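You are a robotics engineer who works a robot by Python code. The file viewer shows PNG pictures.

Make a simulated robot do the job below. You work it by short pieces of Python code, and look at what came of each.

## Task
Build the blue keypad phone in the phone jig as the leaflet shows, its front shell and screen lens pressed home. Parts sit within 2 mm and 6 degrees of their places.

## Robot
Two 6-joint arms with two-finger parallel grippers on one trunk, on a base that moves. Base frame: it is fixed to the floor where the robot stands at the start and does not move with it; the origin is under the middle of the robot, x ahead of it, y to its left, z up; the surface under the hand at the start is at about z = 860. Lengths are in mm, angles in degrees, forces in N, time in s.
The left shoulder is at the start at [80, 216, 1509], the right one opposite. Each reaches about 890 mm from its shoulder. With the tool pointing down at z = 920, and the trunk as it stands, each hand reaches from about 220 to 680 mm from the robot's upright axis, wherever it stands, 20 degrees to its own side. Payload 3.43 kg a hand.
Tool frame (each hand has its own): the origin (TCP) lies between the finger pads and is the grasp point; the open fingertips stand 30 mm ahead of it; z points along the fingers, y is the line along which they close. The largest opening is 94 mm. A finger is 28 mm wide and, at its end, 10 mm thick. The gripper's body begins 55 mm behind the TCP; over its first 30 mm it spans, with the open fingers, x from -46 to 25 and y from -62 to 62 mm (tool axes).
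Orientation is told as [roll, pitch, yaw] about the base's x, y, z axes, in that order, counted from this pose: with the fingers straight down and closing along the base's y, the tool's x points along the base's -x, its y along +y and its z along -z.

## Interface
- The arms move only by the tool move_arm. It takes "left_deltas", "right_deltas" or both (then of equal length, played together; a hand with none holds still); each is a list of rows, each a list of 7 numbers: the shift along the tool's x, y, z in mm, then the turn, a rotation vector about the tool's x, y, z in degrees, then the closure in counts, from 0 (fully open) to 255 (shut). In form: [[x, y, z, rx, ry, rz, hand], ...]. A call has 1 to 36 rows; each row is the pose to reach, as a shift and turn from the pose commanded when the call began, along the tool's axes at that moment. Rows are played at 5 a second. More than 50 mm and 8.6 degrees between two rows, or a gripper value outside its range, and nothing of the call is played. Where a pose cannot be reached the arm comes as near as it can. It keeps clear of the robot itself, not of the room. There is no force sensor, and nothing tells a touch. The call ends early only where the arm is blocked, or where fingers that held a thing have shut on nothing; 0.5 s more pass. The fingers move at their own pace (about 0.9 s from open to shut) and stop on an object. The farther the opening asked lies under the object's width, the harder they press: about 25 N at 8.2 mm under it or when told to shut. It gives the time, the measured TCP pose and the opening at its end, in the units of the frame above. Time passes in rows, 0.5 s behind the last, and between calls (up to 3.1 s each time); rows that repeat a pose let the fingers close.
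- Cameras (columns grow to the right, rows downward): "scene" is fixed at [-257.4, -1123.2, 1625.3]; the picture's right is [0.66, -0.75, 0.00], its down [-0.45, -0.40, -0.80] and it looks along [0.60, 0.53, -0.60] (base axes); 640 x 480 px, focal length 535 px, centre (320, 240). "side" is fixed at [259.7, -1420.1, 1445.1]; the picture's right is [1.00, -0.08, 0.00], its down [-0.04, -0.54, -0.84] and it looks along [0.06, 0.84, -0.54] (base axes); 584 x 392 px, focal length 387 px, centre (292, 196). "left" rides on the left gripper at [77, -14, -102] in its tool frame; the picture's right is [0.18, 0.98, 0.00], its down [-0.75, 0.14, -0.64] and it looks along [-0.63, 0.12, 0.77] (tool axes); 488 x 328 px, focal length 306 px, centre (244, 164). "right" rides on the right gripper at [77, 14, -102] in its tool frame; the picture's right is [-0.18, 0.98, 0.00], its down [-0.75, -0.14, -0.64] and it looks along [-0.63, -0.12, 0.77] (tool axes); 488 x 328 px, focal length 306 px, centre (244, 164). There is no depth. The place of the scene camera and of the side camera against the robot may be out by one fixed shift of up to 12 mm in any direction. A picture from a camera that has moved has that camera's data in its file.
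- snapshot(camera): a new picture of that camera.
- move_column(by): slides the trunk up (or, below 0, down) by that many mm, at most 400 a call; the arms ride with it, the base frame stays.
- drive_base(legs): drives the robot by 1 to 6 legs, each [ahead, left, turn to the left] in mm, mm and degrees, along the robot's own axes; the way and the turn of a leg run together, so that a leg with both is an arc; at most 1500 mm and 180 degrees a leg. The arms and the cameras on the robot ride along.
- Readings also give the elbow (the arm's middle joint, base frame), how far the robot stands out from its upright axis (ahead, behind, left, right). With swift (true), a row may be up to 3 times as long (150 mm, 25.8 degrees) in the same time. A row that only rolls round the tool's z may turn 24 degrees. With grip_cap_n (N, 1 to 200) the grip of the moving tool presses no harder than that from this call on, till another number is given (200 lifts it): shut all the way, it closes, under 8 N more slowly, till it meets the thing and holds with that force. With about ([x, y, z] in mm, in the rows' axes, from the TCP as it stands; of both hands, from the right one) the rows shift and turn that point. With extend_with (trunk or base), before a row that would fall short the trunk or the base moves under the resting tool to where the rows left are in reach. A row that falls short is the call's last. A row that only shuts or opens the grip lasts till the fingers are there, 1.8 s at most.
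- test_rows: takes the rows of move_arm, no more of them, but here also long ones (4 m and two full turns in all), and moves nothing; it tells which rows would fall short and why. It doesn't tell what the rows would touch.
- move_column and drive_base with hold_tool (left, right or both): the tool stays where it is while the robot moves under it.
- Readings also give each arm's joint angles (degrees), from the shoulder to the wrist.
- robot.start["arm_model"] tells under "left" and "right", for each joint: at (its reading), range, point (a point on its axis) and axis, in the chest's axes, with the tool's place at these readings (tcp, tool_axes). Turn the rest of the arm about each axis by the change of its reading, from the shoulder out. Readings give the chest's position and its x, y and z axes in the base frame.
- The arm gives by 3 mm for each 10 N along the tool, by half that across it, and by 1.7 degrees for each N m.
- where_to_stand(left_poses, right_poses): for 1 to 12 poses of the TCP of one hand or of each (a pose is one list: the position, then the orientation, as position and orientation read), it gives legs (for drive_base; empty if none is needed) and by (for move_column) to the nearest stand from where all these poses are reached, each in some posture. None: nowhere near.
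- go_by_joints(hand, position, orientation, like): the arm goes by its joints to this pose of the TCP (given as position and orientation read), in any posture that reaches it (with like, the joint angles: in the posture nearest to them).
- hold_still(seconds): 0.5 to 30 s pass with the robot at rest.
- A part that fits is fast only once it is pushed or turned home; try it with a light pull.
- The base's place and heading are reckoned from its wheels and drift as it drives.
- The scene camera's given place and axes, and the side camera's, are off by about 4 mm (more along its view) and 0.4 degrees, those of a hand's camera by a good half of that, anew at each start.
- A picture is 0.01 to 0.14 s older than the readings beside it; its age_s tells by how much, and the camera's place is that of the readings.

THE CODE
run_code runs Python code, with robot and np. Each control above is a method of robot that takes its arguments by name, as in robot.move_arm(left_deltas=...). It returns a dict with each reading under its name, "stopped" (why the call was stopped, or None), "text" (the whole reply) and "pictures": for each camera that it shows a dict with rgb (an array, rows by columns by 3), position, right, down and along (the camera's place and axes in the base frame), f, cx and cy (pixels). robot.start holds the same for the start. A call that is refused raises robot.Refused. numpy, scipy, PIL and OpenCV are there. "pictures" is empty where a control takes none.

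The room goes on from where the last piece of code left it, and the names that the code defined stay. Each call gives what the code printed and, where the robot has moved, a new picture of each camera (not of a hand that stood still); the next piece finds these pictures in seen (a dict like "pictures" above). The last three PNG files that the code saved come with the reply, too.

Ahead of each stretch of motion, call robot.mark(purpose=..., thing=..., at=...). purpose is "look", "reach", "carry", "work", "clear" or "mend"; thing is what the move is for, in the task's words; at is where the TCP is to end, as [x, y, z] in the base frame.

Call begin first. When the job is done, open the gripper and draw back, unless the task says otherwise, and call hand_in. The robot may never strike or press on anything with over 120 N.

Request:
begin()

```text
The code runs in /workdir/runs/start0.
t: 0.0
left_position: [514.0, 40.8, 1080.1]
left_orientation: [0.0, -0.1, 0.0]
left_opening: 94.1
left_joint angles: [-22.1, 20.9, 0.0, 94.3, 0.0, -115.2, 22.0]
left_elbow: [232.9, 154.9, 1180.4]
right_position: [444.0, -456.7, 999.9]
right_orientation: [-0.1, 0.0, 0.1]
right_opening: 94.0
right_joint angles: [33.6, 13.5, 0.0, 90.4, 0.0, -103.9, -33.6]
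right_elbow: [180.5, -282.1, 1163.8]
trunk travel left (down, up): [-840.0, 0.0]
robot x, y, heading: [0.2, -3.1, -0.2]
stands out: [564.0, 332.0, 307.0, 520.0]
chest position: [-0.4, -0.6, 1509.2]
chest axes: [[1.0, 0.0, -0.0002], [0.0, 1.0, 0.0001], [0.0002, -0.0001, 1.0]]
at 0 s; pictures: scene, right, left, side
```

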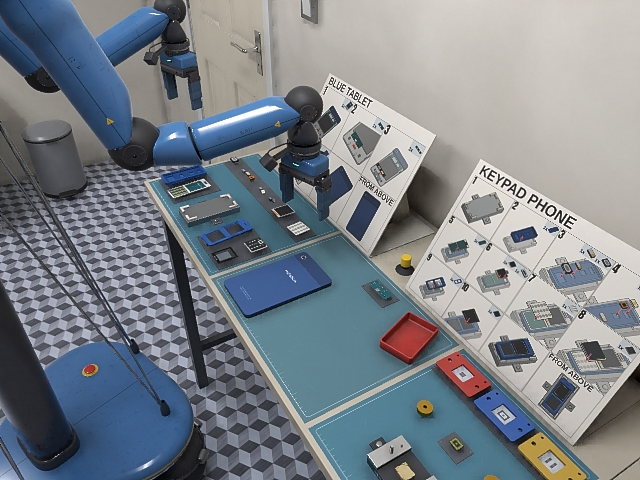

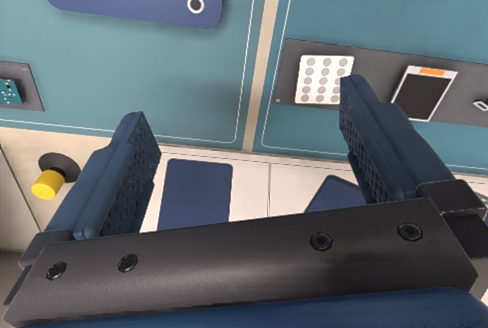

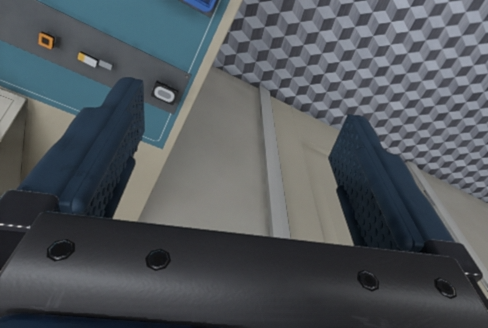

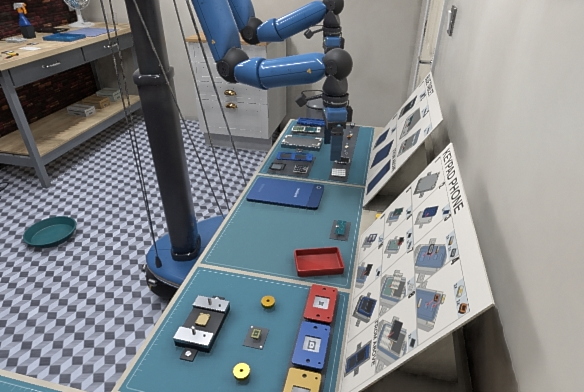

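```python
from PIL import Image
import cv2, os, pickle
print(robot.start.keys())
print(robot.start['arm_model'])
P0=robot.start['pictures']
for k,v in P0.items():
    print(k,{a:(b if a!='rgb' else b.shape) for a,b in v.items()})
def crop(p,box,s,name):
    rgb=p['rgb'] if isinstance(p,dict) else p
    im=Image.fromarray(np.clip(rgb,0,255).astype(np.uint8)).crop(box)
    im=im.resize((int(im.width*s),int(im.height*s)),Image.BICUBIC)
    im.save(name)
crop(P0['scene'],(400,150,640,450),4,'a.png')
crop(P0['scene'],(140,140,340,290),6,'b.png')
crop(P0['side'],(250,100,390,200),8,'c.png')
```

```text
dict_keys(['stopped', 'text', 't', 'left_position', 'left_orientation', 'left_opening', 'left_joint angles', 'left_elbow', 'right_position', 'right_orientation', 'right_opening', 'right_joint angles', 'right_elbow', 'trunk travel left (down, up)', 'robot x, y, heading', 'stands out', 'chest position', 'chest axes', 'pictures', 'arm_model'])
{'left': {'at': [-22.11, 20.94, 0.0, 94.32, 0.0, -115.17, 21.98], 'range': [[-107.0, 107.0], [-66.0, 124.0], [0.0, 0.0], [2.0, 147.0], [-164.0, 164.0], [-115.0, 115.0], [-172.0, 172.0]], 'point': [[79.6, 215.8, 102.1], [79.7, 215.8, 0.2], [115.7, 201.1, -101.3], [231.8, 154.0, -325.0], [331.6, 113.4, -315.1], [512.5, 40.0, -222.9], [512.6, 39.9, -292.9]], 'axis': [[-0.0002, 0.0001, 1.0], [-0.3763, -0.9265, 0.0], [0.0, 0.0, 0.0], [-0.3763, -0.9265, 0.0], [-0.8378, 0.3403, -0.427], [-0.3763, -0.9265, -0.0001], [-0.0018, 0.0007, 1.0]], 'slides': [False, False, False, False, False, False, False], 'tcp': [512.9, 39.8, -427.9], 'tool_axes': [[-1.0, 0.0022, -0.0018], [0.0022, 1.0, -0.0007], [0.0018, -0.0007, -1.0]]}, 'right': {'at': [33.57, 13.45, 0.0, 90.42, 0.0, -103.88, -33.57], 'range': [[-107.0, 107.0], [-66.0, 124.0], [0.0, 0.0], [2.0, 147.0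], [-164.0, 164.0], [-115.0, 115.0], [-172.0, 172.0]], 'point': [[79.6, -215.5, 102.1], [79.7, -215.5, 0.2], [100.8, -229.5, -105.5], [180.0, -282.1, -343.6], [269.6, -341.5, -355.1], [444.3, -457.4, -303.3], [444.3, -457.4, -373.3]], 'axis': [[0.0002, -0.0001, -1.0], [-0.5529, -0.8333, 0.0], [0.0, 0.0, 0.0], [-0.5529, -0.8333, 0.0], [0.8089, -0.5367, 0.2401], [-0.5529, -0.8332, 0.0], [0.0002, -0.0002, -1.0]], 'slides': [False, False, False, False, False, False, False], 'tcp': [444.3, -457.4, -508.3], 'tool_axes': [[-1.0, 0.0, -0.0002], [0.0, 1.0, -0.0002], [0.0002, -0.0002, -1.0]]}}
scene {'position': array([ -257.4, -1123.2,  1625.3]), 'right': array([ 0.6624, -0.7492,  0.    ]), 'down': array([-0.4512, -0.3989, -0.7983]), 'along': array([ 0.5981,  0.5288, -0.6022]), 'f': 534.7, 'cx': 320.0, 'cy': 240.0, 'age_s': 0.105, 'rgb': (480, 640, 3)}
right {'position': array([ 368.9, -442. , 1102.4]), 'right': array([ 0.1839,  0.9829, -0.0015]), 'down': array([ 0.7542, -0.1402,  0.6414]), 'along': array([ 0.6302, -0.1191, -0.7672]), 'f': 306.2, 'cx': 244.0, 'cy': 164.0, 'age_s': 0.117, 'rgb': (328, 488, 3)}
left {'position': array([ 435.9,   26.4, 1180.6]), 'right': array([-1.826e-01,  9.832e-01, -8.000e-04]), 'down': array([0.7525, 0.1402, 0.6435]), 'along': array([ 0.6328,  0.1169, -0.7655]), 'f': 306.2, 'cx': 244.0, 'cy': 164.0, 'age_s': 0.133, 'rgb': (328, 488, 3)}
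side {'position': array([  259.7, -1420.1,  1445.1]), 'right': array([ 0.9971, -0.0764,  0.    ]), 'down': array([-0.0411, -0.5356, -0.8435]), 'along': array([ 0.0645,  0.841 , -0.5372]), 'f': 386.9, 'cx': 292.0, 'cy': 196.0, 'age_s': 0.112, 'rgb': (392, 584, 3)}
at 0 s; pictures: a.png, b.png, c.png
```

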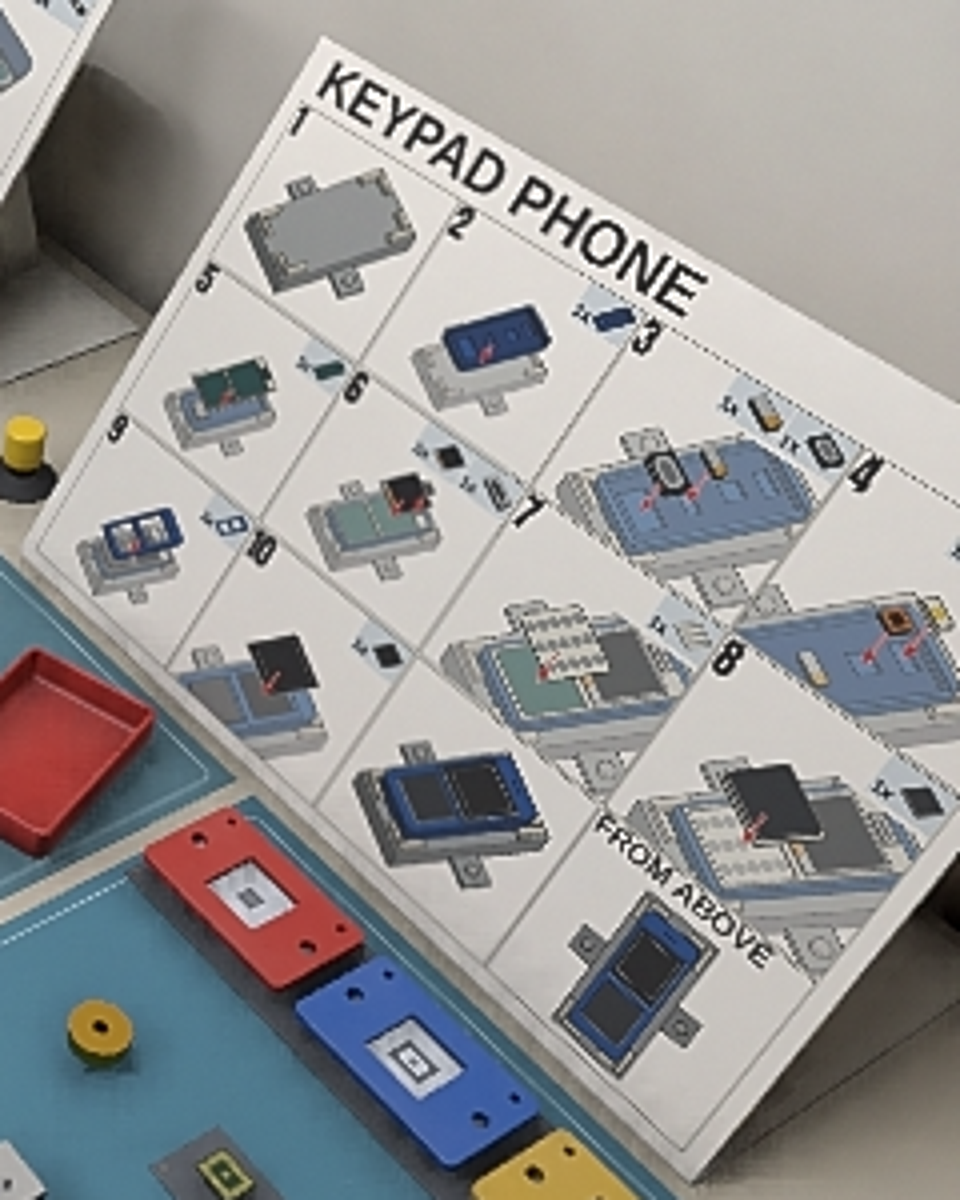

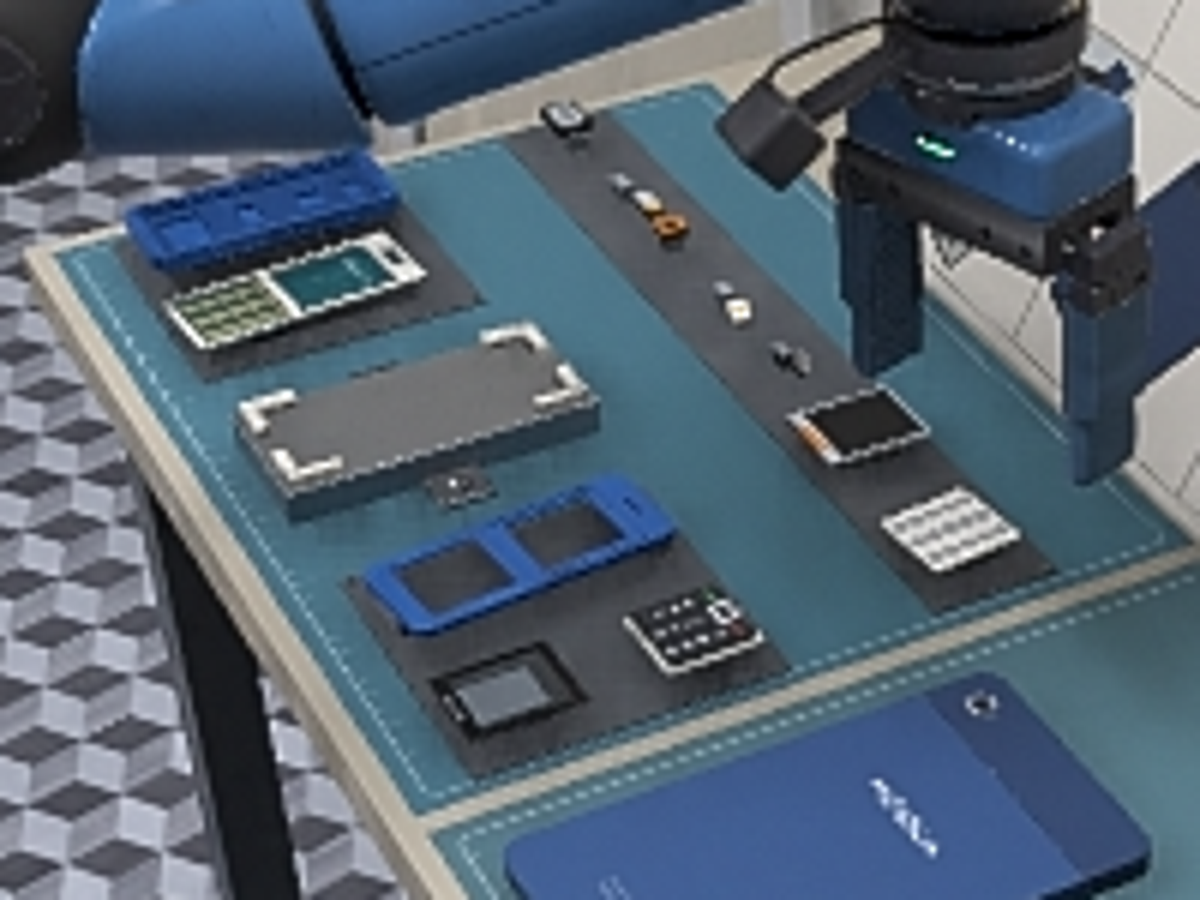

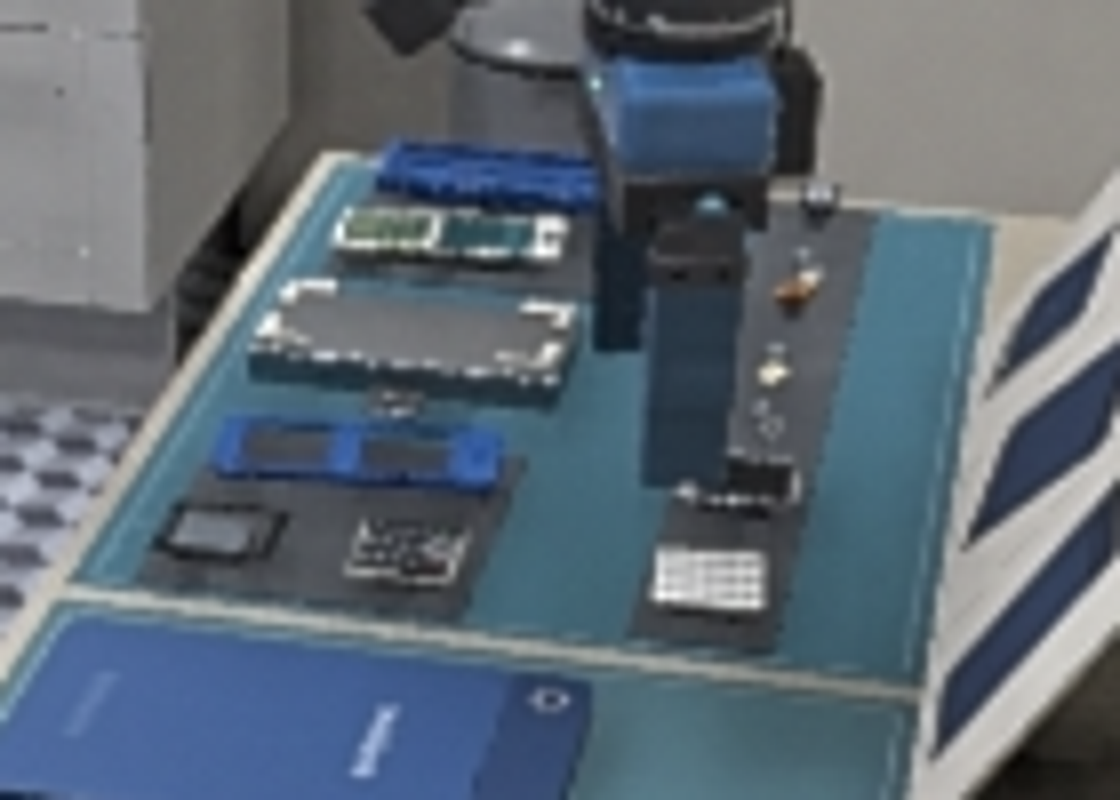

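```python
from scipy.spatial.transform import Rotation as Rot
def ray(p,u,v):
    d=np.array(p['along'])+np.array(p['right'])*(u-p['cx'])/p['f']+np.array(p['down'])*(v-p['cy'])/p['f']
    return np.array(p['position'],float),d/np.linalg.norm(d)
def onz(p,u,v,z):
    o,d=ray(p,u,v); return o+d*(z-o[2])/d[2]
def proj(p,X):
    X=np.asarray(X,float)-np.array(p['position'])
    z=X@np.array(p['along'])
    return np.stack([p['cx']+p['f']*(X@np.array(p['right']))/z,p['cy']+p['f']*(X@np.array(p['down']))/z],-1)
def tri(obs):
    A=np.zeros((3,3));b=np.zeros(3)
    for p,u,v in obs:
        o,d=ray(p,u,v);M=np.eye(3)-np.outer(d,d);A+=M;b+=M@o
    X=np.linalg.solve(A,b)
    return X,[np.round(proj(p,X)-[u,v],1).tolist() for p,u,v in obs]
def rect(p,o,ex,ey,w,h,s,interp=cv2.INTER_CUBIC):
    # continuous pixel coords: pixel i covers [i,i+1)
    a,b=np.meshgrid((np.arange(int(w*s))+.5)/s,(np.arange(int(h*s))+.5)/s)
    X=np.asarray(o,float)+a[...,None]*np.asarray(ex,float)+b[...,None]*np.asarray(ey,float)
    uv=(proj(p,X)-0.5).astype(np.float32)
    return cv2.remap(np.ascontiguousarray(p['rgb']),uv[...,0],uv[...,1],interp)
S,D=P0['scene'],P0['side']
TL,e=tri([(S,481,159),(D,451,143)]);print(TL,e)
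BL,e=tri([(S,405,287),(D,358,236)]);print(BL,e)
print(onz(S,405,287,860),onz(S,573,446,860),onz(D,358,236,860))
print(onz(D,495,303,TL[2]))
print('dome',tri([(S,140+950/6,140+528/6),(D,250+708/8,100+577/8),(P0['right'],323,79)]))
print('spk',tri([(S,140+565/6,140+115/6),(D,250+820/8,100+193/8),(P0['left'],165,93)]))
print('cam',tri([(S,140+668/6,140+222/6),(D,250+795/8,100+292/8),(P0['left'],46,40)]))
ims=[robot.snapshot(camera='scene')['pictures']['scene'] for i in range(4)]
print([np.abs(ims[0]['rgb'].astype(float)-i['rgb']).mean() for i in ims])
```

```text
[ 623.30086412 -753.47381194 1131.00225718] [[-0.4, 2.2], [1.2, -2.0]]
[ 472.79035901 -711.98685581  878.83448165] [[0.1, 2.6], [1.1, -2.0]]
[ 498.07657306 -696.78229121  860.        ] [  363.15800622 -1105.84966414   860.        ] [ 475.54290403 -696.14063276  860.        ]
[  494.6366394  -1153.97893383  1131.00225718]
dome (array([ 481.16109438, -400.75601893,  877.33779363]), [[-0.2, 1.8], [0.5, -1.2], [-0.0, 0.9]])
spk (array([603.18168672, -29.9209258 , 879.17497963]), [[-0.5, 1.5], [0.6, -0.9], [-0.5, 0.5]])
cam (array([ 567.44146641, -142.97179421,  879.03647815]), [[-0.1, 1.7], [0.5, -1.2], [-0.0, 0.4]])
[np.float64(0.0), np.float64(0.8129340277777778), np.float64(0.8153927951388888), np.float64(0.8126519097222222)]
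at 0 s; pictures: none, as the robot has not moved
```

```python
def snap(cam,n=6):
    ps=[robot.snapshot(camera=cam)['pictures'][cam] for i in range(n)]
    p=dict(ps[-1]);p['rgb']=np.mean([q['rgb'].astype(np.float32) for q in ps],0)
    return p
def save(a,name): Image.fromarray(np.clip(a,0,255).astype(np.uint8)).save(name)
S=snap('scene');D=snap('side');R0=snap('right');L0=snap('left')
print(robot.snapshot(camera='scene')['text'])
th=np.radians(-18.0)
bx=np.array([np.cos(th),np.sin(th),0]);by=np.array([-np.sin(th),np.cos(th),0])
dn=BL-TL;dn-=by*(dn@by);Hh=np.linalg.norm(dn);dn/=Hh;print(Hh,dn)
save(rect(S,TL+by*5-dn*5,-by,dn,440,315,3.2),'a.png')
save(rect(D,TL+by*5-dn*5,-by,dn,440,315,3.2),'b.png')
def B(a,b,z): return bx*a+by*b+np.array([0,0,z])
def toB(X): X=np.asarray(X);return np.array([X@bx,X@by,X[2]])
print(toB([481,-400,877]),toB([603,-30,879]),toB(onz(S,145,182,865)))
save(rect(S,B(700,220,872),-by,-bx,520,420,2.5),'c.png')
```

```text
taken
296.5019556378477 [-0.50026901  0.16254726 -0.85047593]
[ 581.06498209 -231.78543222  877.        ] [582.75758916 157.80555212 879.        ] [333.26194983 194.427693   865.        ]
at 0 s; pictures: a.png, b.png, c.png
```

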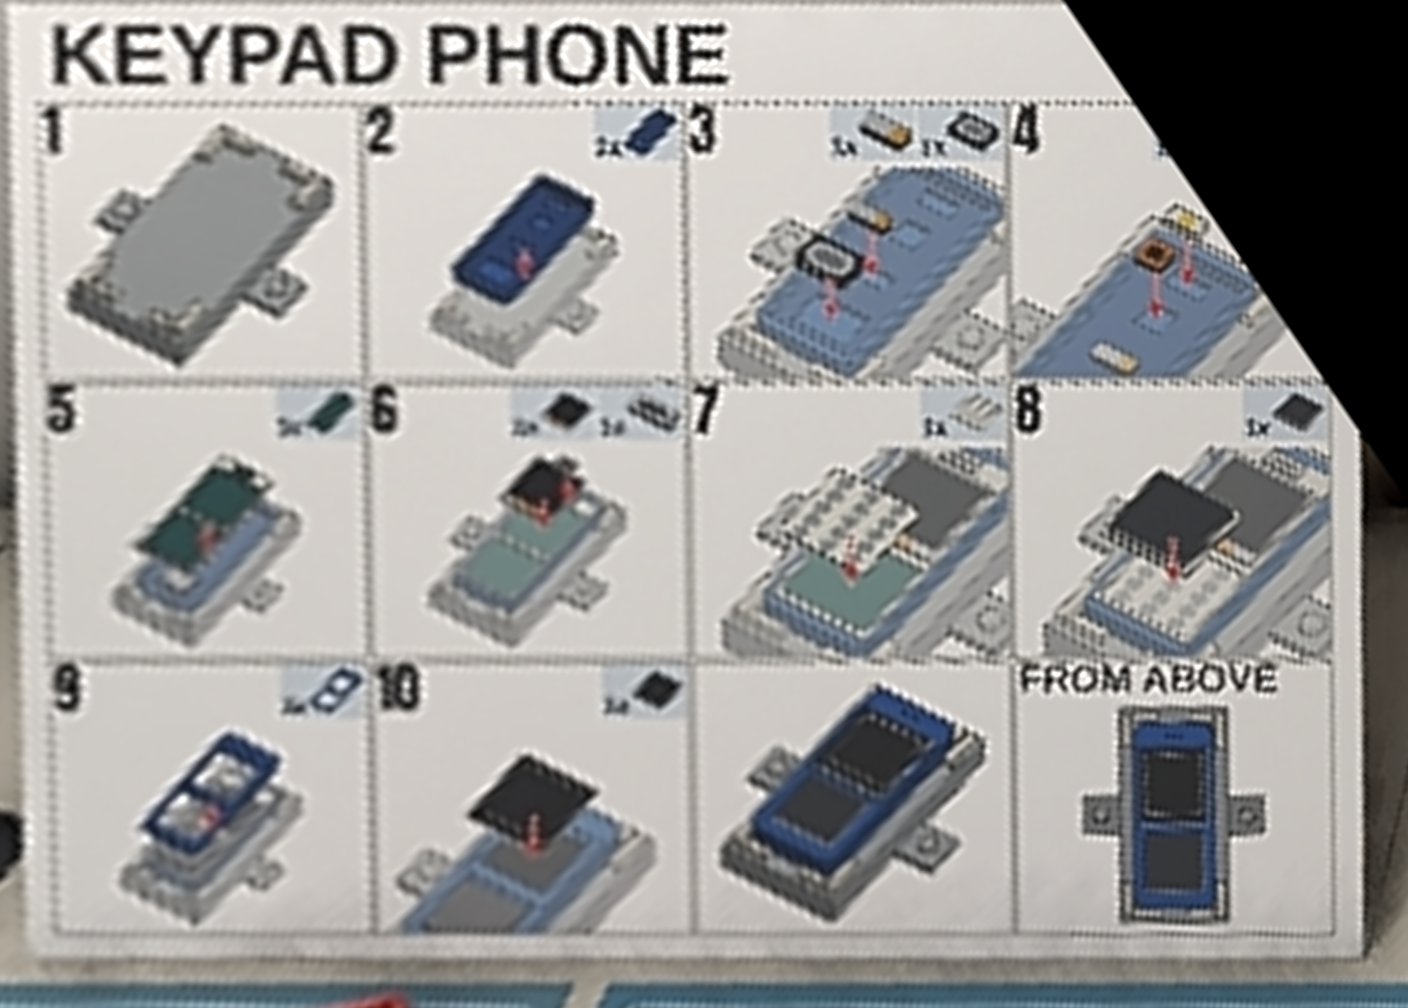

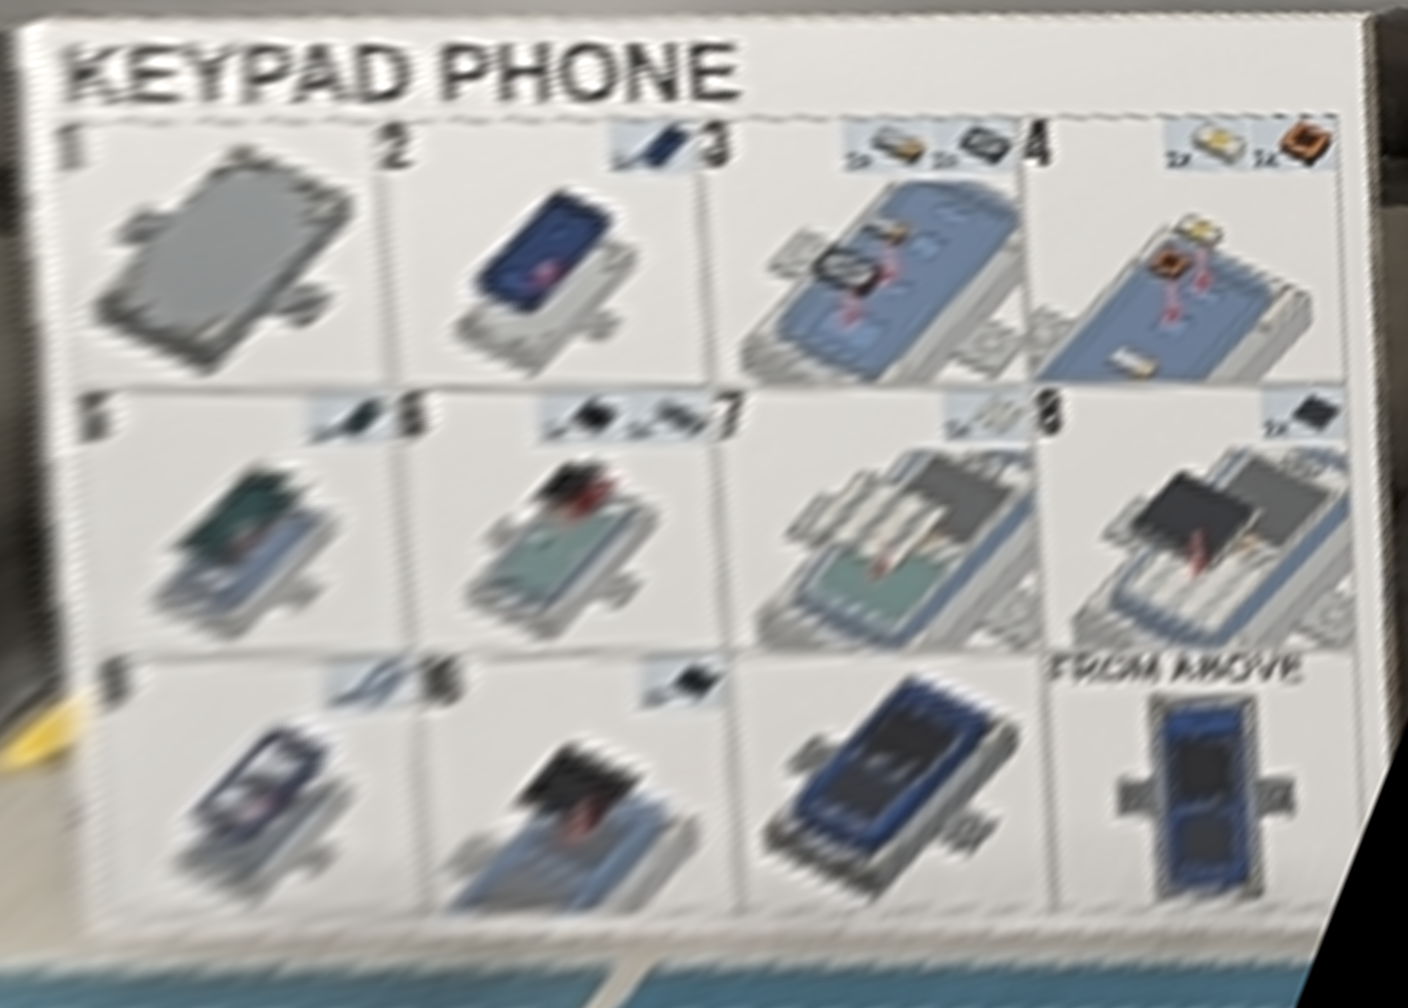

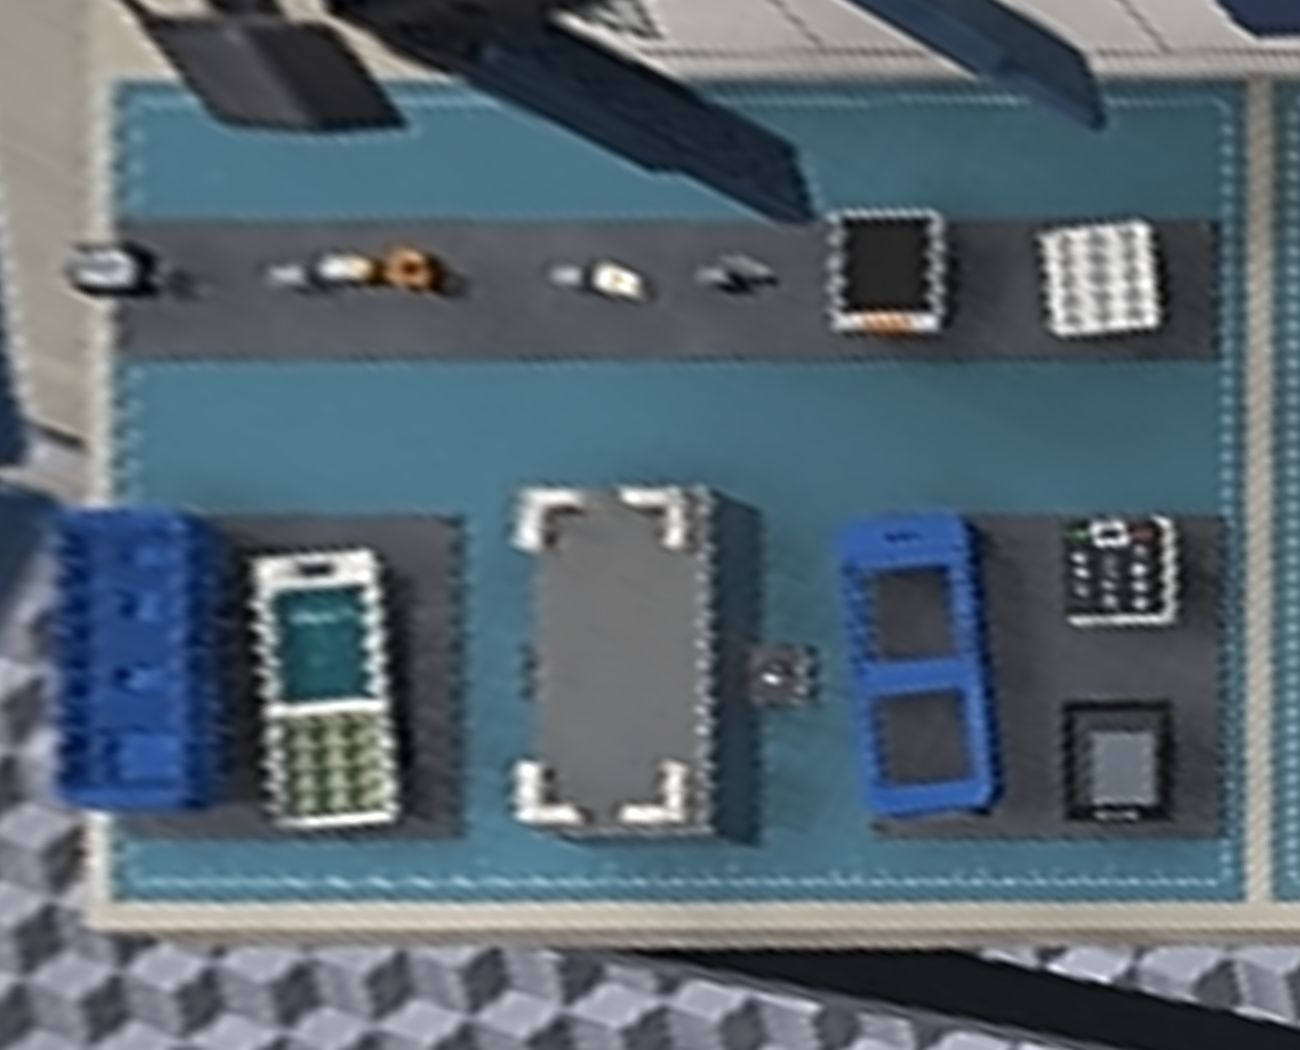

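```python
crop(L0,(0,0,230,130),6,'a.png')
crop(R0,(270,20,488,140),6,'b.png')
crop(S,(220,148,300,225),14,'c.png')
```

```text
at 0 s; pictures: a.png, b.png, c.png
```

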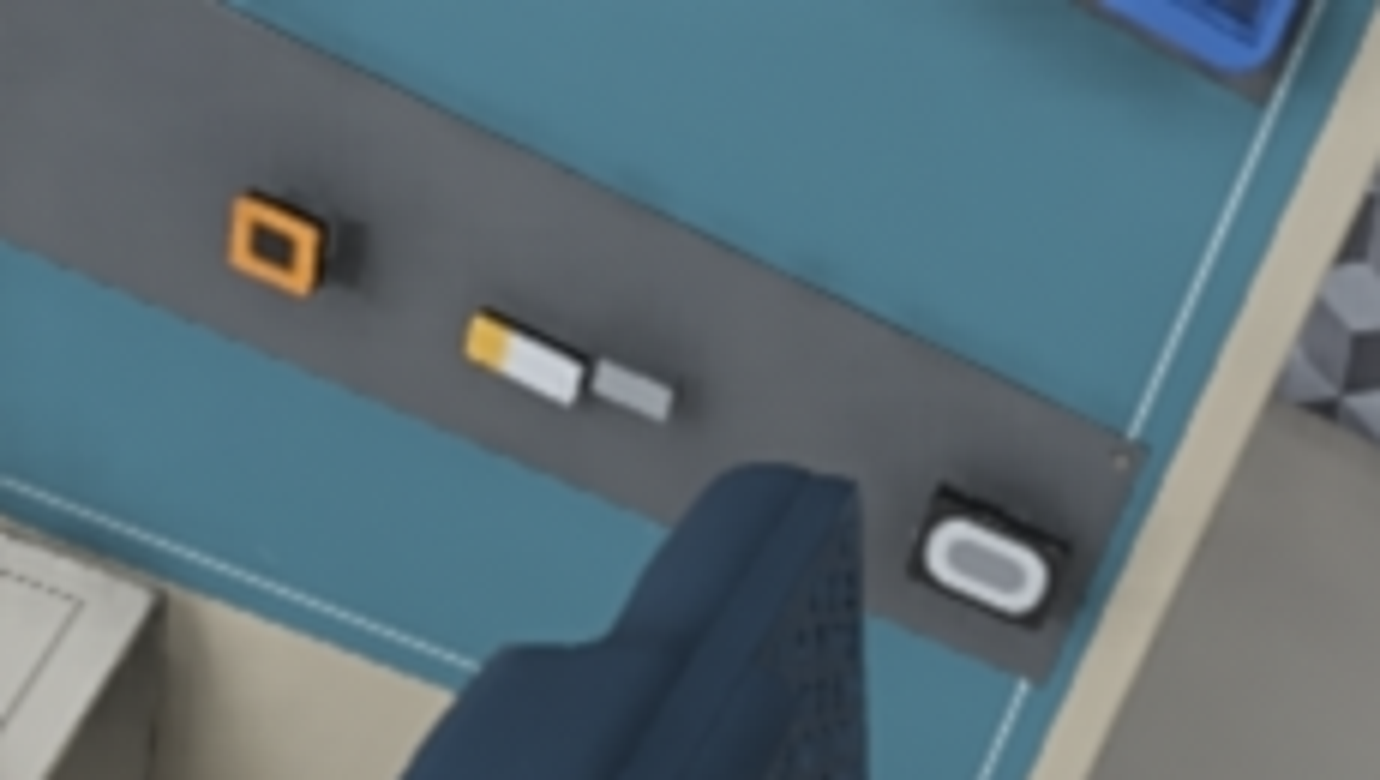

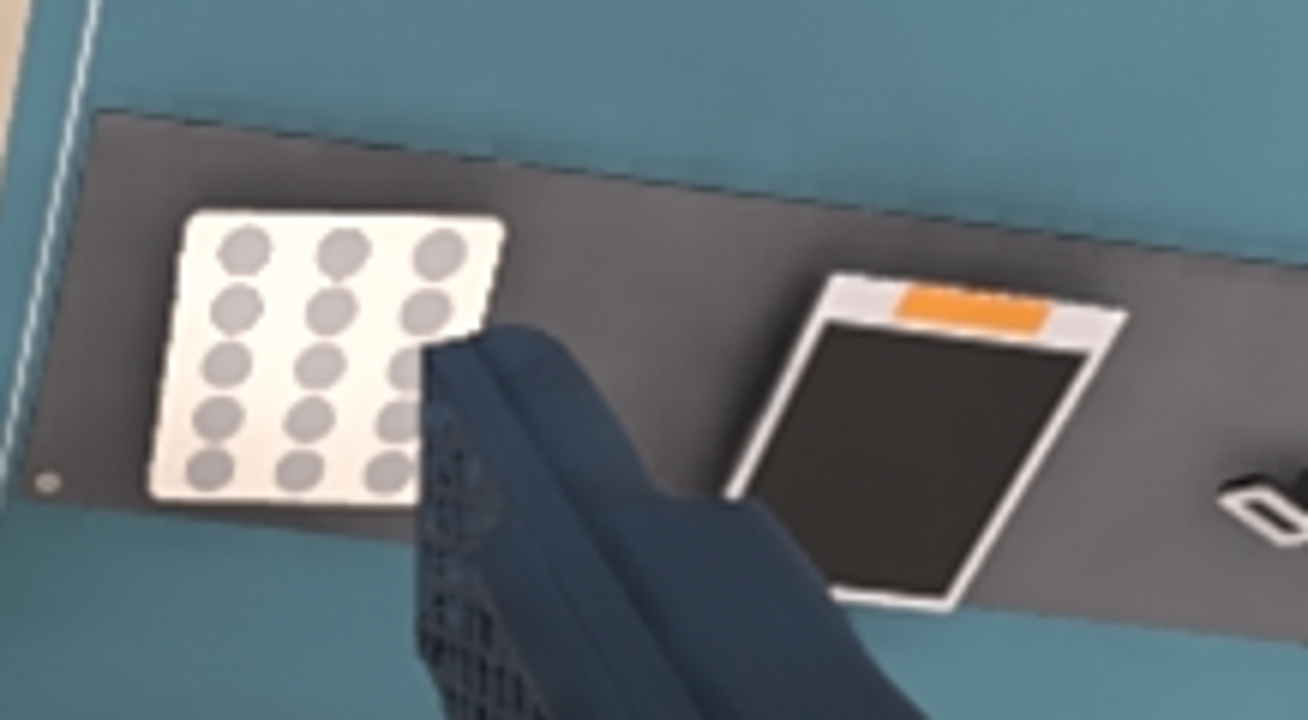

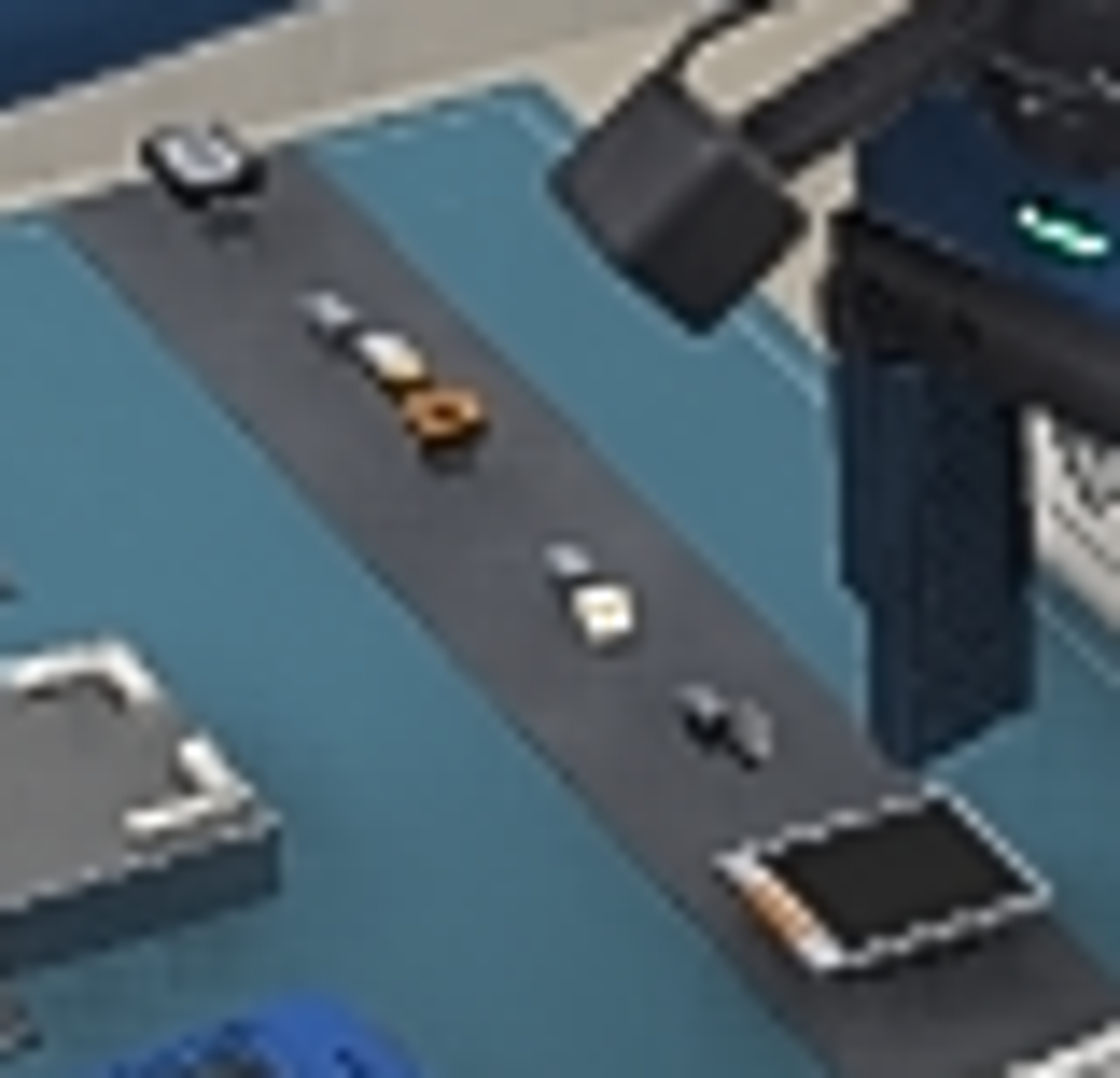

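```python
for n,l,s in [('motor',(87.5,59.7),(247.9,173.4)),('post',(105.3,64.7),(243.4,170)),('cam',(45.7,40.7),(251.6,177.3)),('spk',(164.5,94),(234.2,159.2))]:
    X,e=tri([(L0,*l),(S,*s)]);print(n,toB(X).round(1),e)
RD=np.diag([-1.,1,-1])
def Rrpy(o): return Rot.from_euler('xyz',o,degrees=True).as_matrix()@RD
def Ryaw(y): return Rrpy([0,0,y])
def rpy(R): return Rot.from_matrix(R@RD).as_euler('xyz',degrees=True)
cmd={'right':[np.array([444.,-456.7,1000.]),Ryaw(0),0.],'left':[np.array([514.,40.8,1080.]),Ryaw(0),0.]}
last=robot.start
def cnt(w): return float(np.clip((94-w)/94*255,0,255))
def plan(hand,wps,g=None,v=40,w=7.5,rnd=25,gspan=(0,0.8),nmin=2):
    # wps: list of (pos,R); rounded polyline, eased
    p0,Rs0,g0=cmd[hand]
    Ps=[p0]+[np.asarray(a[0],float) for a in wps];Rs=[Rs0]
    for a in wps: Rs.append(Rs[-1] if a[1] is None else a[1])
    Q=[np.r_[Rs0.T@(P-p0),Rot.from_matrix(Rs0.T@R).as_rotvec(degrees=True)] for P,R in zip(Ps,Rs)]
    dist=lambda a,b:max(np.linalg.norm((a-b)[:3])/v,np.linalg.norm((a-b)[3:])/w)
    pts=[Q[0]]
    for i in range(1,len(Q)-1):
        l0=np.linalg.norm((Q[i]-Q[i-1])[:3])+1e-9;l1=np.linalg.norm((Q[i+1]-Q[i])[:3])+1e-9
        A=Q[i]+(Q[i-1]-Q[i])*min(.45,rnd/l0);C=Q[i]+(Q[i+1]-Q[i])*min(.45,rnd/l1)
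        for t in np.linspace(0,1,12): pts.append((1-t)**2*A+2*t*(1-t)*Q[i]+t*t*C)
    pts.append(Q[-1]);pts=np.array(pts)
    s=np.r_[0,np.cumsum([dist(a,b)+1e-9 for a,b in zip(pts[:-1],pts[1:])])]
    n=max(nmin,1)
    while True:
        k=np.arange(n);sp=np.minimum(1,np.minimum((k+1)/3,(n-k)/3.5))
        if sp.sum()>=s[-1]:break
        n+=1
    u=np.cumsum(sp)/sp.sum()*s[-1]
    rows=np.stack([np.interp(u,s,pts[:,j]) for j in range(6)],1)
    g1=g0 if g is None else g
    gs=np.where((np.arange(n)+1)/n>=gspan[0],g1,g0)
    return np.c_[rows,gs].tolist(),[Ps[-1],Rs[-1],g1]
LOG=[]
def show(r,hands=('right',)):
    for h in hands:
        p=np.array(r[h+'_position'])
        print(h,'t',r['t'],'B',toB(p).round(2),'cmdB',toB(cmd[h][0]).round(2),'ori',r[h+'_orientation'],'cmd',rpy(cmd[h][1]).round(2),'open',r[h+'_opening'],'j',r[h+'_joint angles'],'chest z',r['chest position'][2],'stopped',r['stopped'])
def play(**pl):
    global last
    n=max(len(v[0]) for v in pl.values())
    kw={h+'_deltas':v[0]+[v[0][-1]]*(n-len(v[0])) for h,v in pl.items()}
    kw.update(EXTRA);EXTRA.clear()
    r=robot.move_arm(**kw);last=r
    for h,v in pl.items(): cmd[h]=v[1]
    LOG.append(({h:[c[0].copy(),c[1].copy(),c[2]] for h,c in cmd.items()},{k:v for k,v in r.items() if k!='pictures'}))
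    show(r,pl.keys())
    if r['stopped']: print(r['text'])
    return r
EXTRA={}
Rl=Rot.from_rotvec(-bx*30,degrees=True).as_matrix()@Ryaw(-112)
print(toB(Rl[:,2]))
pl=plan('left',[(B(430,300,965),Rl)],w=8.2)
pr=plan('right',[(B(405,-175,985),Ryaw(-18))],nmin=len(pl[0]))
print(len(pl[0]),len(pr[0]))
print(robot.test_rows(left_deltas=pl[0],right_deltas=pr[0])['text'])
for tgt,yaw in [(B(440,160,900),-18),(B(583,158,900),-18),(B(583,158,900),72),(B(583,158,900),-108),(B(585,85,890),72),(B(395,-225,900),-18),(B(435,-22,900),-108)]:
    d=np.r_[RD.T@(tgt-cmd['right'][0]),0,0,-yaw,0]
    print(robot.test_rows(right_deltas=[d.tolist()])['text'])
```

```text
motor [589.   76.5 874.6] [[-0.7, 1.6], [-0.5, 0.4]]
post [583.6  94.4 878.2] [[-0.7, 1.6], [-0.5, 0.4]]
cam [584.3  40.  882. ] [[-0.6, 1.5], [-0.4, 0.3]]
spk [583.6 158.1 882.5] [[-0.7, 1.5], [-0.5, 0.4]]
[ 5.96566004e-18 -5.00000000e-01 -8.66025404e-01]
17 17
every row is in reach
right hand would fall short: row 1 (row 1: the arm would meet the other arm; short by 68.0 mm and 3.0 degrees; no clear posture reaches the last pose from here; it does with the base 100.0 mm ahead and 0.0 to the left; it does with the tool turned by [14.0, -5.0, 0.0] degrees about the base axes; with extend_with the robot looks for a place from which the rows are in reach)
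right hand would fall short: row 1 (row 1: the arm is stretched; short by 11.0 mm and 0.0 degrees; the last pose is in reach with the trunk moved by -100.0 mm; with extend_with the robot looks for a place from which the rows are in reach)
right hand would fall short: row 1 (row 1: the arm is stretched; short by 11.0 mm and 2.0 degrees; the last pose is in reach with the trunk moved by -100.0 mm; with extend_with the robot looks for a place from which the rows are in reach)
right hand would fall short: row 1 (row 1: the arm would meet the other arm; short by 12.0 mm and 3.0 degrees; the last pose is in reach with the trunk moved by -100.0 mm; with extend_with the robot looks for a place from which the rows are in reach)
every row is in reach
every row is in reach
every row is in reach
at 0 s; pictures: scene, side
```

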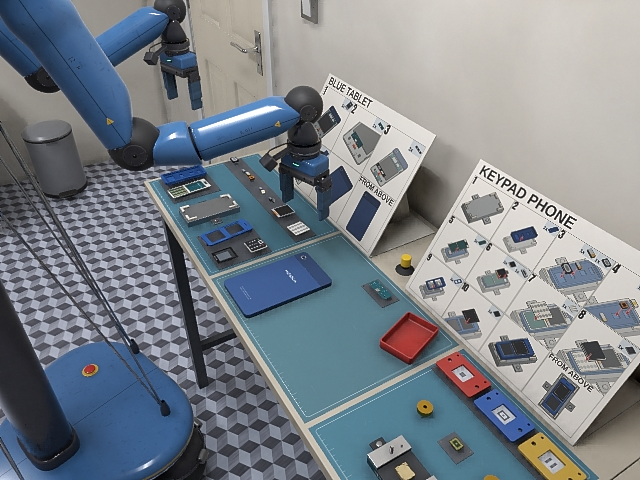

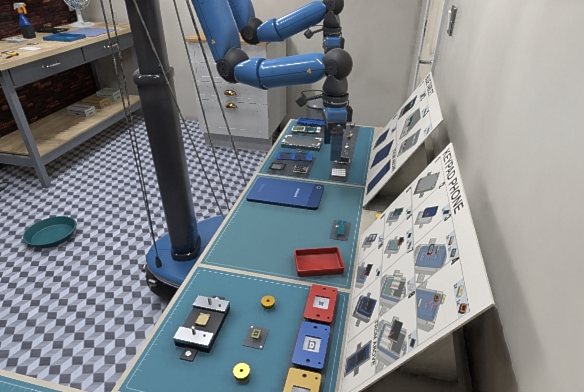

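```python
robot.mark(purpose='reach',thing='back shell',at=B(440,160,905).round().tolist())
r=robot.move_column(by=-35)
print(r['text'])
for h in cmd: cmd[h][0]=cmd[h][0]+[0,0,-35]
pl=plan('left',[(B(430,310,965),Rl)],w=8.2)
pr=plan('right',[(B(400,-180,965),Ryaw(-18))],nmin=len(pl[0]))
r=play(left=pl,right=pr)
V={}
def grab(name,cam='right'):
    p=snap(cam,4);p['tcp']=np.array(last[cam+'_position']) if cam in cmd else None
    if cam in cmd:
        p['R']=Rrpy(last[cam+'_orientation']);p['cmd']=[cmd[cam][0].copy(),cmd[cam][1].copy()];p['open']=last[cam+'_opening']
    V[name]=p;return p
p=grab('r1');crop(p,(0,0,488,328),3,'a.png')
print(p['R'].T@(p['position']-p['tcp']),p['R'].T@p['right'],p['R'].T@p['down'],p['R'].T@p['along'])
```

```text
t: 1.1
left_position: [513.3, 40.2, 1046.0]
left_orientation: [0.0, -0.1, 0.0]
left_opening: 94.1
left_joint angles: [-22.1, 21.0, 0.0, 94.3, 0.0, -115.2, 22.0]
left_elbow: [232.8, 154.1, 1147.6]
right_position: [444.8, -458.7, 966.4]
right_orientation: [-0.1, 0.0, 0.1]
right_opening: 94.0
right_joint angles: [33.6, 13.5, 0.0, 90.5, 0.0, -104.0, -33.6]
right_elbow: [179.7, -280.8, 1131.7]
trunk travel left (down, up): [-805.0, 35.0]
robot x, y, heading: [0.2, -3.1, -0.2]
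stands out: [564.0, 332.0, 307.0, 520.0]
chest position: [1.0, -0.3, 1474.3]
chest axes: [[1.0, 0.0, 0.0001], [0.0, 1.0, 0.0], [-0.0001, 0.0, 1.0]]
left t 4.9 B [430.02 308.8  965.4 ] cmdB [430. 310. 965.] ori [2.2, -29.9, -112.9] cmd [   2.31  -29.92 -112.62] open 94.1 j [5.3, 16.5, 0.0, 81.3, 28.9, -108.4, -110.9] chest z 1474.2 stopped None
right t 4.9 B [ 400.79 -180.48  963.3 ] cmdB [ 400. -180.  965.] ori [0.3, 0.0, -18.1] cmd [  0.   0. -18.] open 94.0 j [18.3, -14.8, 0.0, 121.6, 0.3, -106.7, -0.1] chest z 1474.2 stopped None
[  75.20880091   15.30675508 -103.42127206] [-1.83153726e-01  9.83059083e-01  2.47265194e-04] [-0.75372422 -0.14028396 -0.64204332] [-0.63116895 -0.11775497  0.76669395]
at 5 s; pictures: scene, right, left, side, a.png
```

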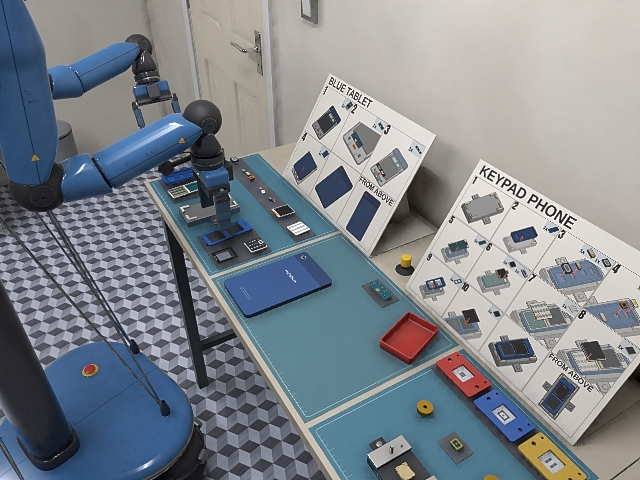

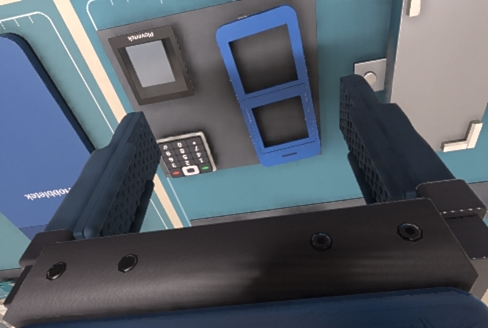

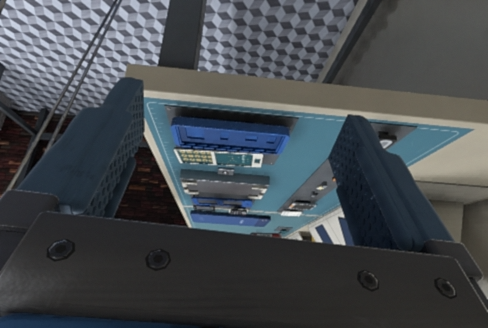

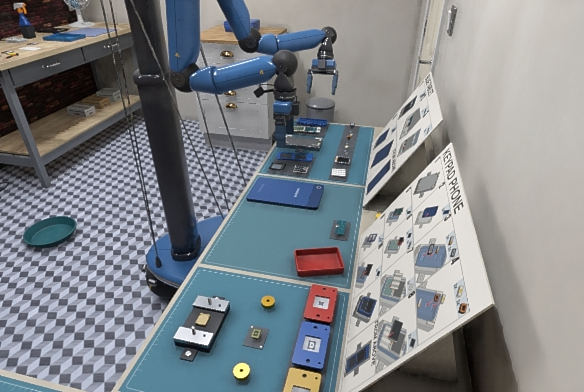

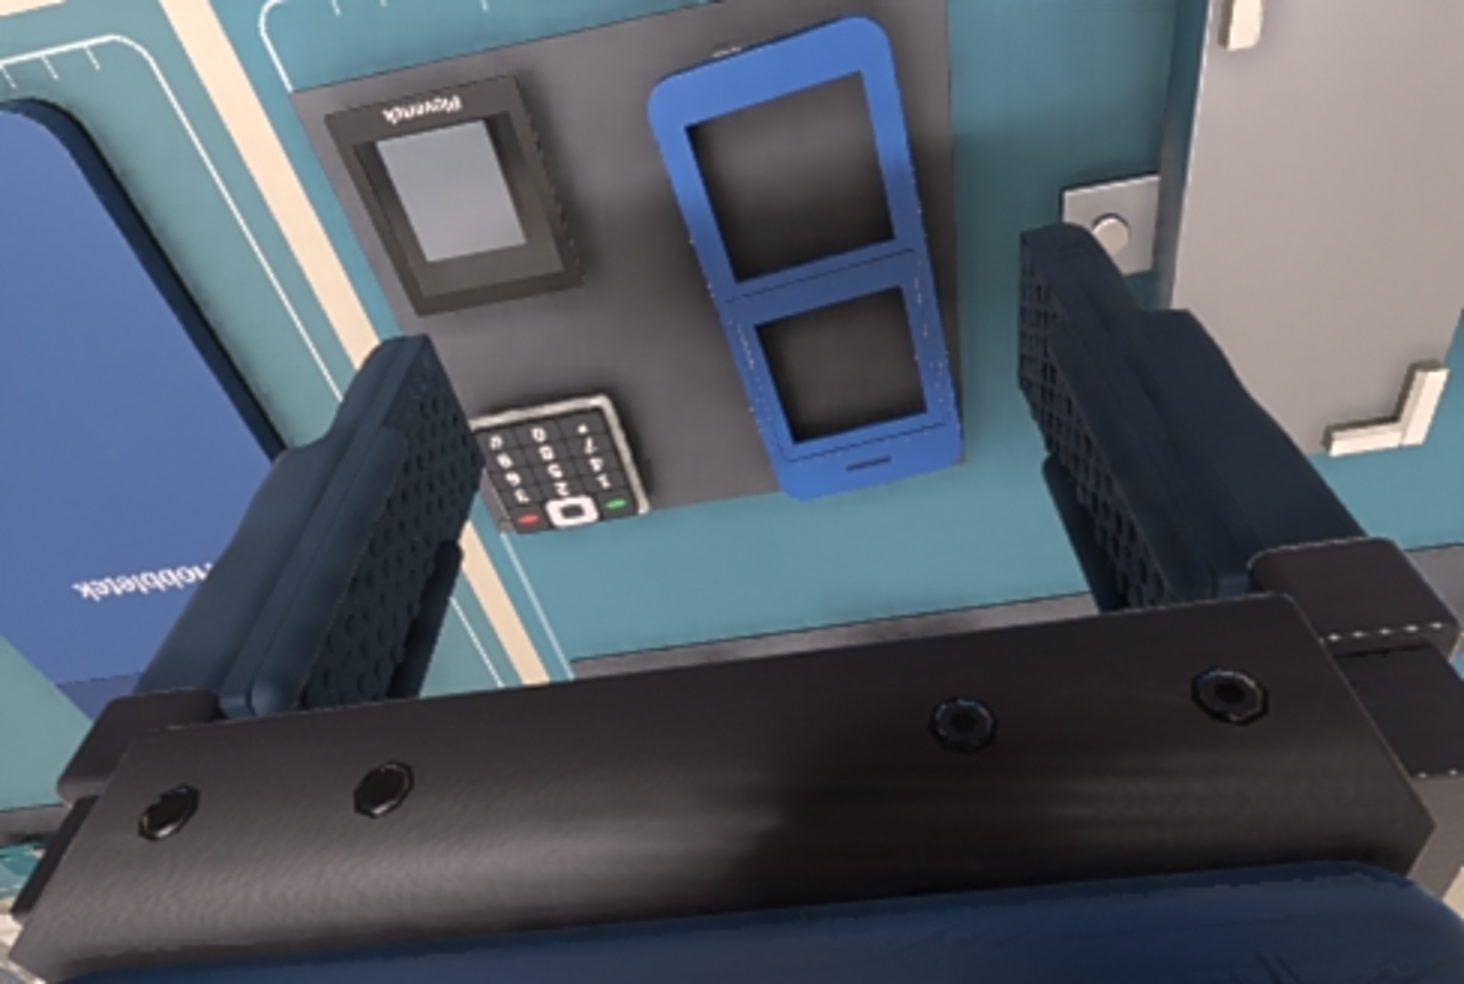

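```python
def rel(p,t,R):
    M=np.c_[p['right'],p['down'],p['along']]
    return (R.T@(p['position']-t)).round(2),Rot.from_matrix(R.T@M).as_rotvec(degrees=True).round(3)
print('start read',rel(R0,np.array(robot.start['right_position']),Rrpy(robot.start['right_orientation'])))
print('start P0',rel(P0['right'],np.array(robot.start['right_position']),Rrpy(robot.start['right_orientation'])))
print('start cmd',rel(R0,np.array([444,-456.7,1000]),Ryaw(0)))
for q in [V['r1'],seen['right'],robot.snapshot(camera='right')['pictures']['right']]+([last['pictures']['right']] if 'right' in last['pictures'] else []):
    print(q['position'],'read',rel(q,V['r1']['tcp'],V['r1']['R']),'cmd',rel(q,*V['r1']['cmd']))
print(robot.snapshot(camera='right').keys())
print(last['text'])
def fk(hand,j,chest,axes=np.eye(3)):
    m=robot.start['arm_model'][hand];T=np.eye(4)
    for a,pt,ax,q in zip(m['at'],m['point'],m['axis'],j):
        Ri=Rot.from_rotvec(np.array(ax)*(q-a),degrees=True).as_matrix();Ti=np.eye(4);Ti[:3,:3]=Ri;Ti[:3,3]=np.array(pt)-Ri@pt;T=T@Ti
    return np.array(chest)+np.array(axes).T@(T[:3,:3]@m['tcp']+T[:3,3]),np.array(axes).T@T[:3,:3]@np.array(m['tool_axes']).T
t,R=fk('right',last['right_joint angles'],last['chest position']);print(toB(t),rpy(R))
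```

```text
start read (array([  75.07,   14.65, -102.53]), array([-28.917, -34.87 ,  96.149]))
start P0 (array([  75.07,   14.65, -102.53]), array([-28.917, -34.87 ,  96.149]))
start cmd (array([  75.1,   14.7, -102.4]), array([-28.868, -34.917,  96.017]))
[ 258.5 -258.1 1066.8] read (array([  75.21,   15.31, -103.42]), array([-28.975, -34.894,  95.987])) cmd (array([  74.39,   14.41, -101.8 ]), array([-29.168, -34.685,  96.195]))
[ 258.5 -258.1 1066.8] read (array([  75.21,   15.31, -103.42]), array([-28.975, -34.894,  95.987])) cmd (array([  74.39,   14.41, -101.8 ]), array([-29.168, -34.685,  96.195]))
[ 258.5 -258.1 1066.8] read (array([  75.21,   15.31, -103.42]), array([-28.975, -34.894,  95.987])) cmd (array([  74.39,   14.41, -101.8 ]), array([-29.168, -34.685,  96.195]))
dict_keys(['stopped', 'text', 'taken', 'pictures'])
t: 4.9
left_position: [504.4, 160.8, 965.4]
left_orientation: [2.2, -29.9, -112.9]
left_opening: 94.1
left_joint angles: [5.3, 16.5, 0.0, 81.3, 28.9, -108.4, -110.9]
left_elbow: [218.2, 225.8, 1136.7]
right_position: [325.4, -295.5, 963.3]
right_orientation: [0.3, 0.0, -18.1]
right_opening: 94.0
right_joint angles: [18.3, -14.8, 0.0, 121.6, 0.3, -106.7, -0.1]
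right_elbow: [27.7, -200.7, 1114.3]
left joints allow a turn about the tool's z of: [60.0, -280.0]
right joints allow a turn about the tool's z of: [170.0, -170.0]
trunk travel left (down, up): [-805.0, 35.0]
robot x, y, heading: [0.2, -3.1, -0.2]
stands out: [581.0, 332.0, 312.0, 360.0]
chest position: [1.4, -0.3, 1474.2]
chest axes: [[1.0, 0.0, -0.0002], [0.0, 1.0, 0.0], [0.0002, 0.0, 1.0]]
[ 402.20882579 -180.45702603  966.02664751] [  0.2804944   -0.12675725 -18.1138002 ]
at 5 s; pictures: none, as the robot has not moved
```

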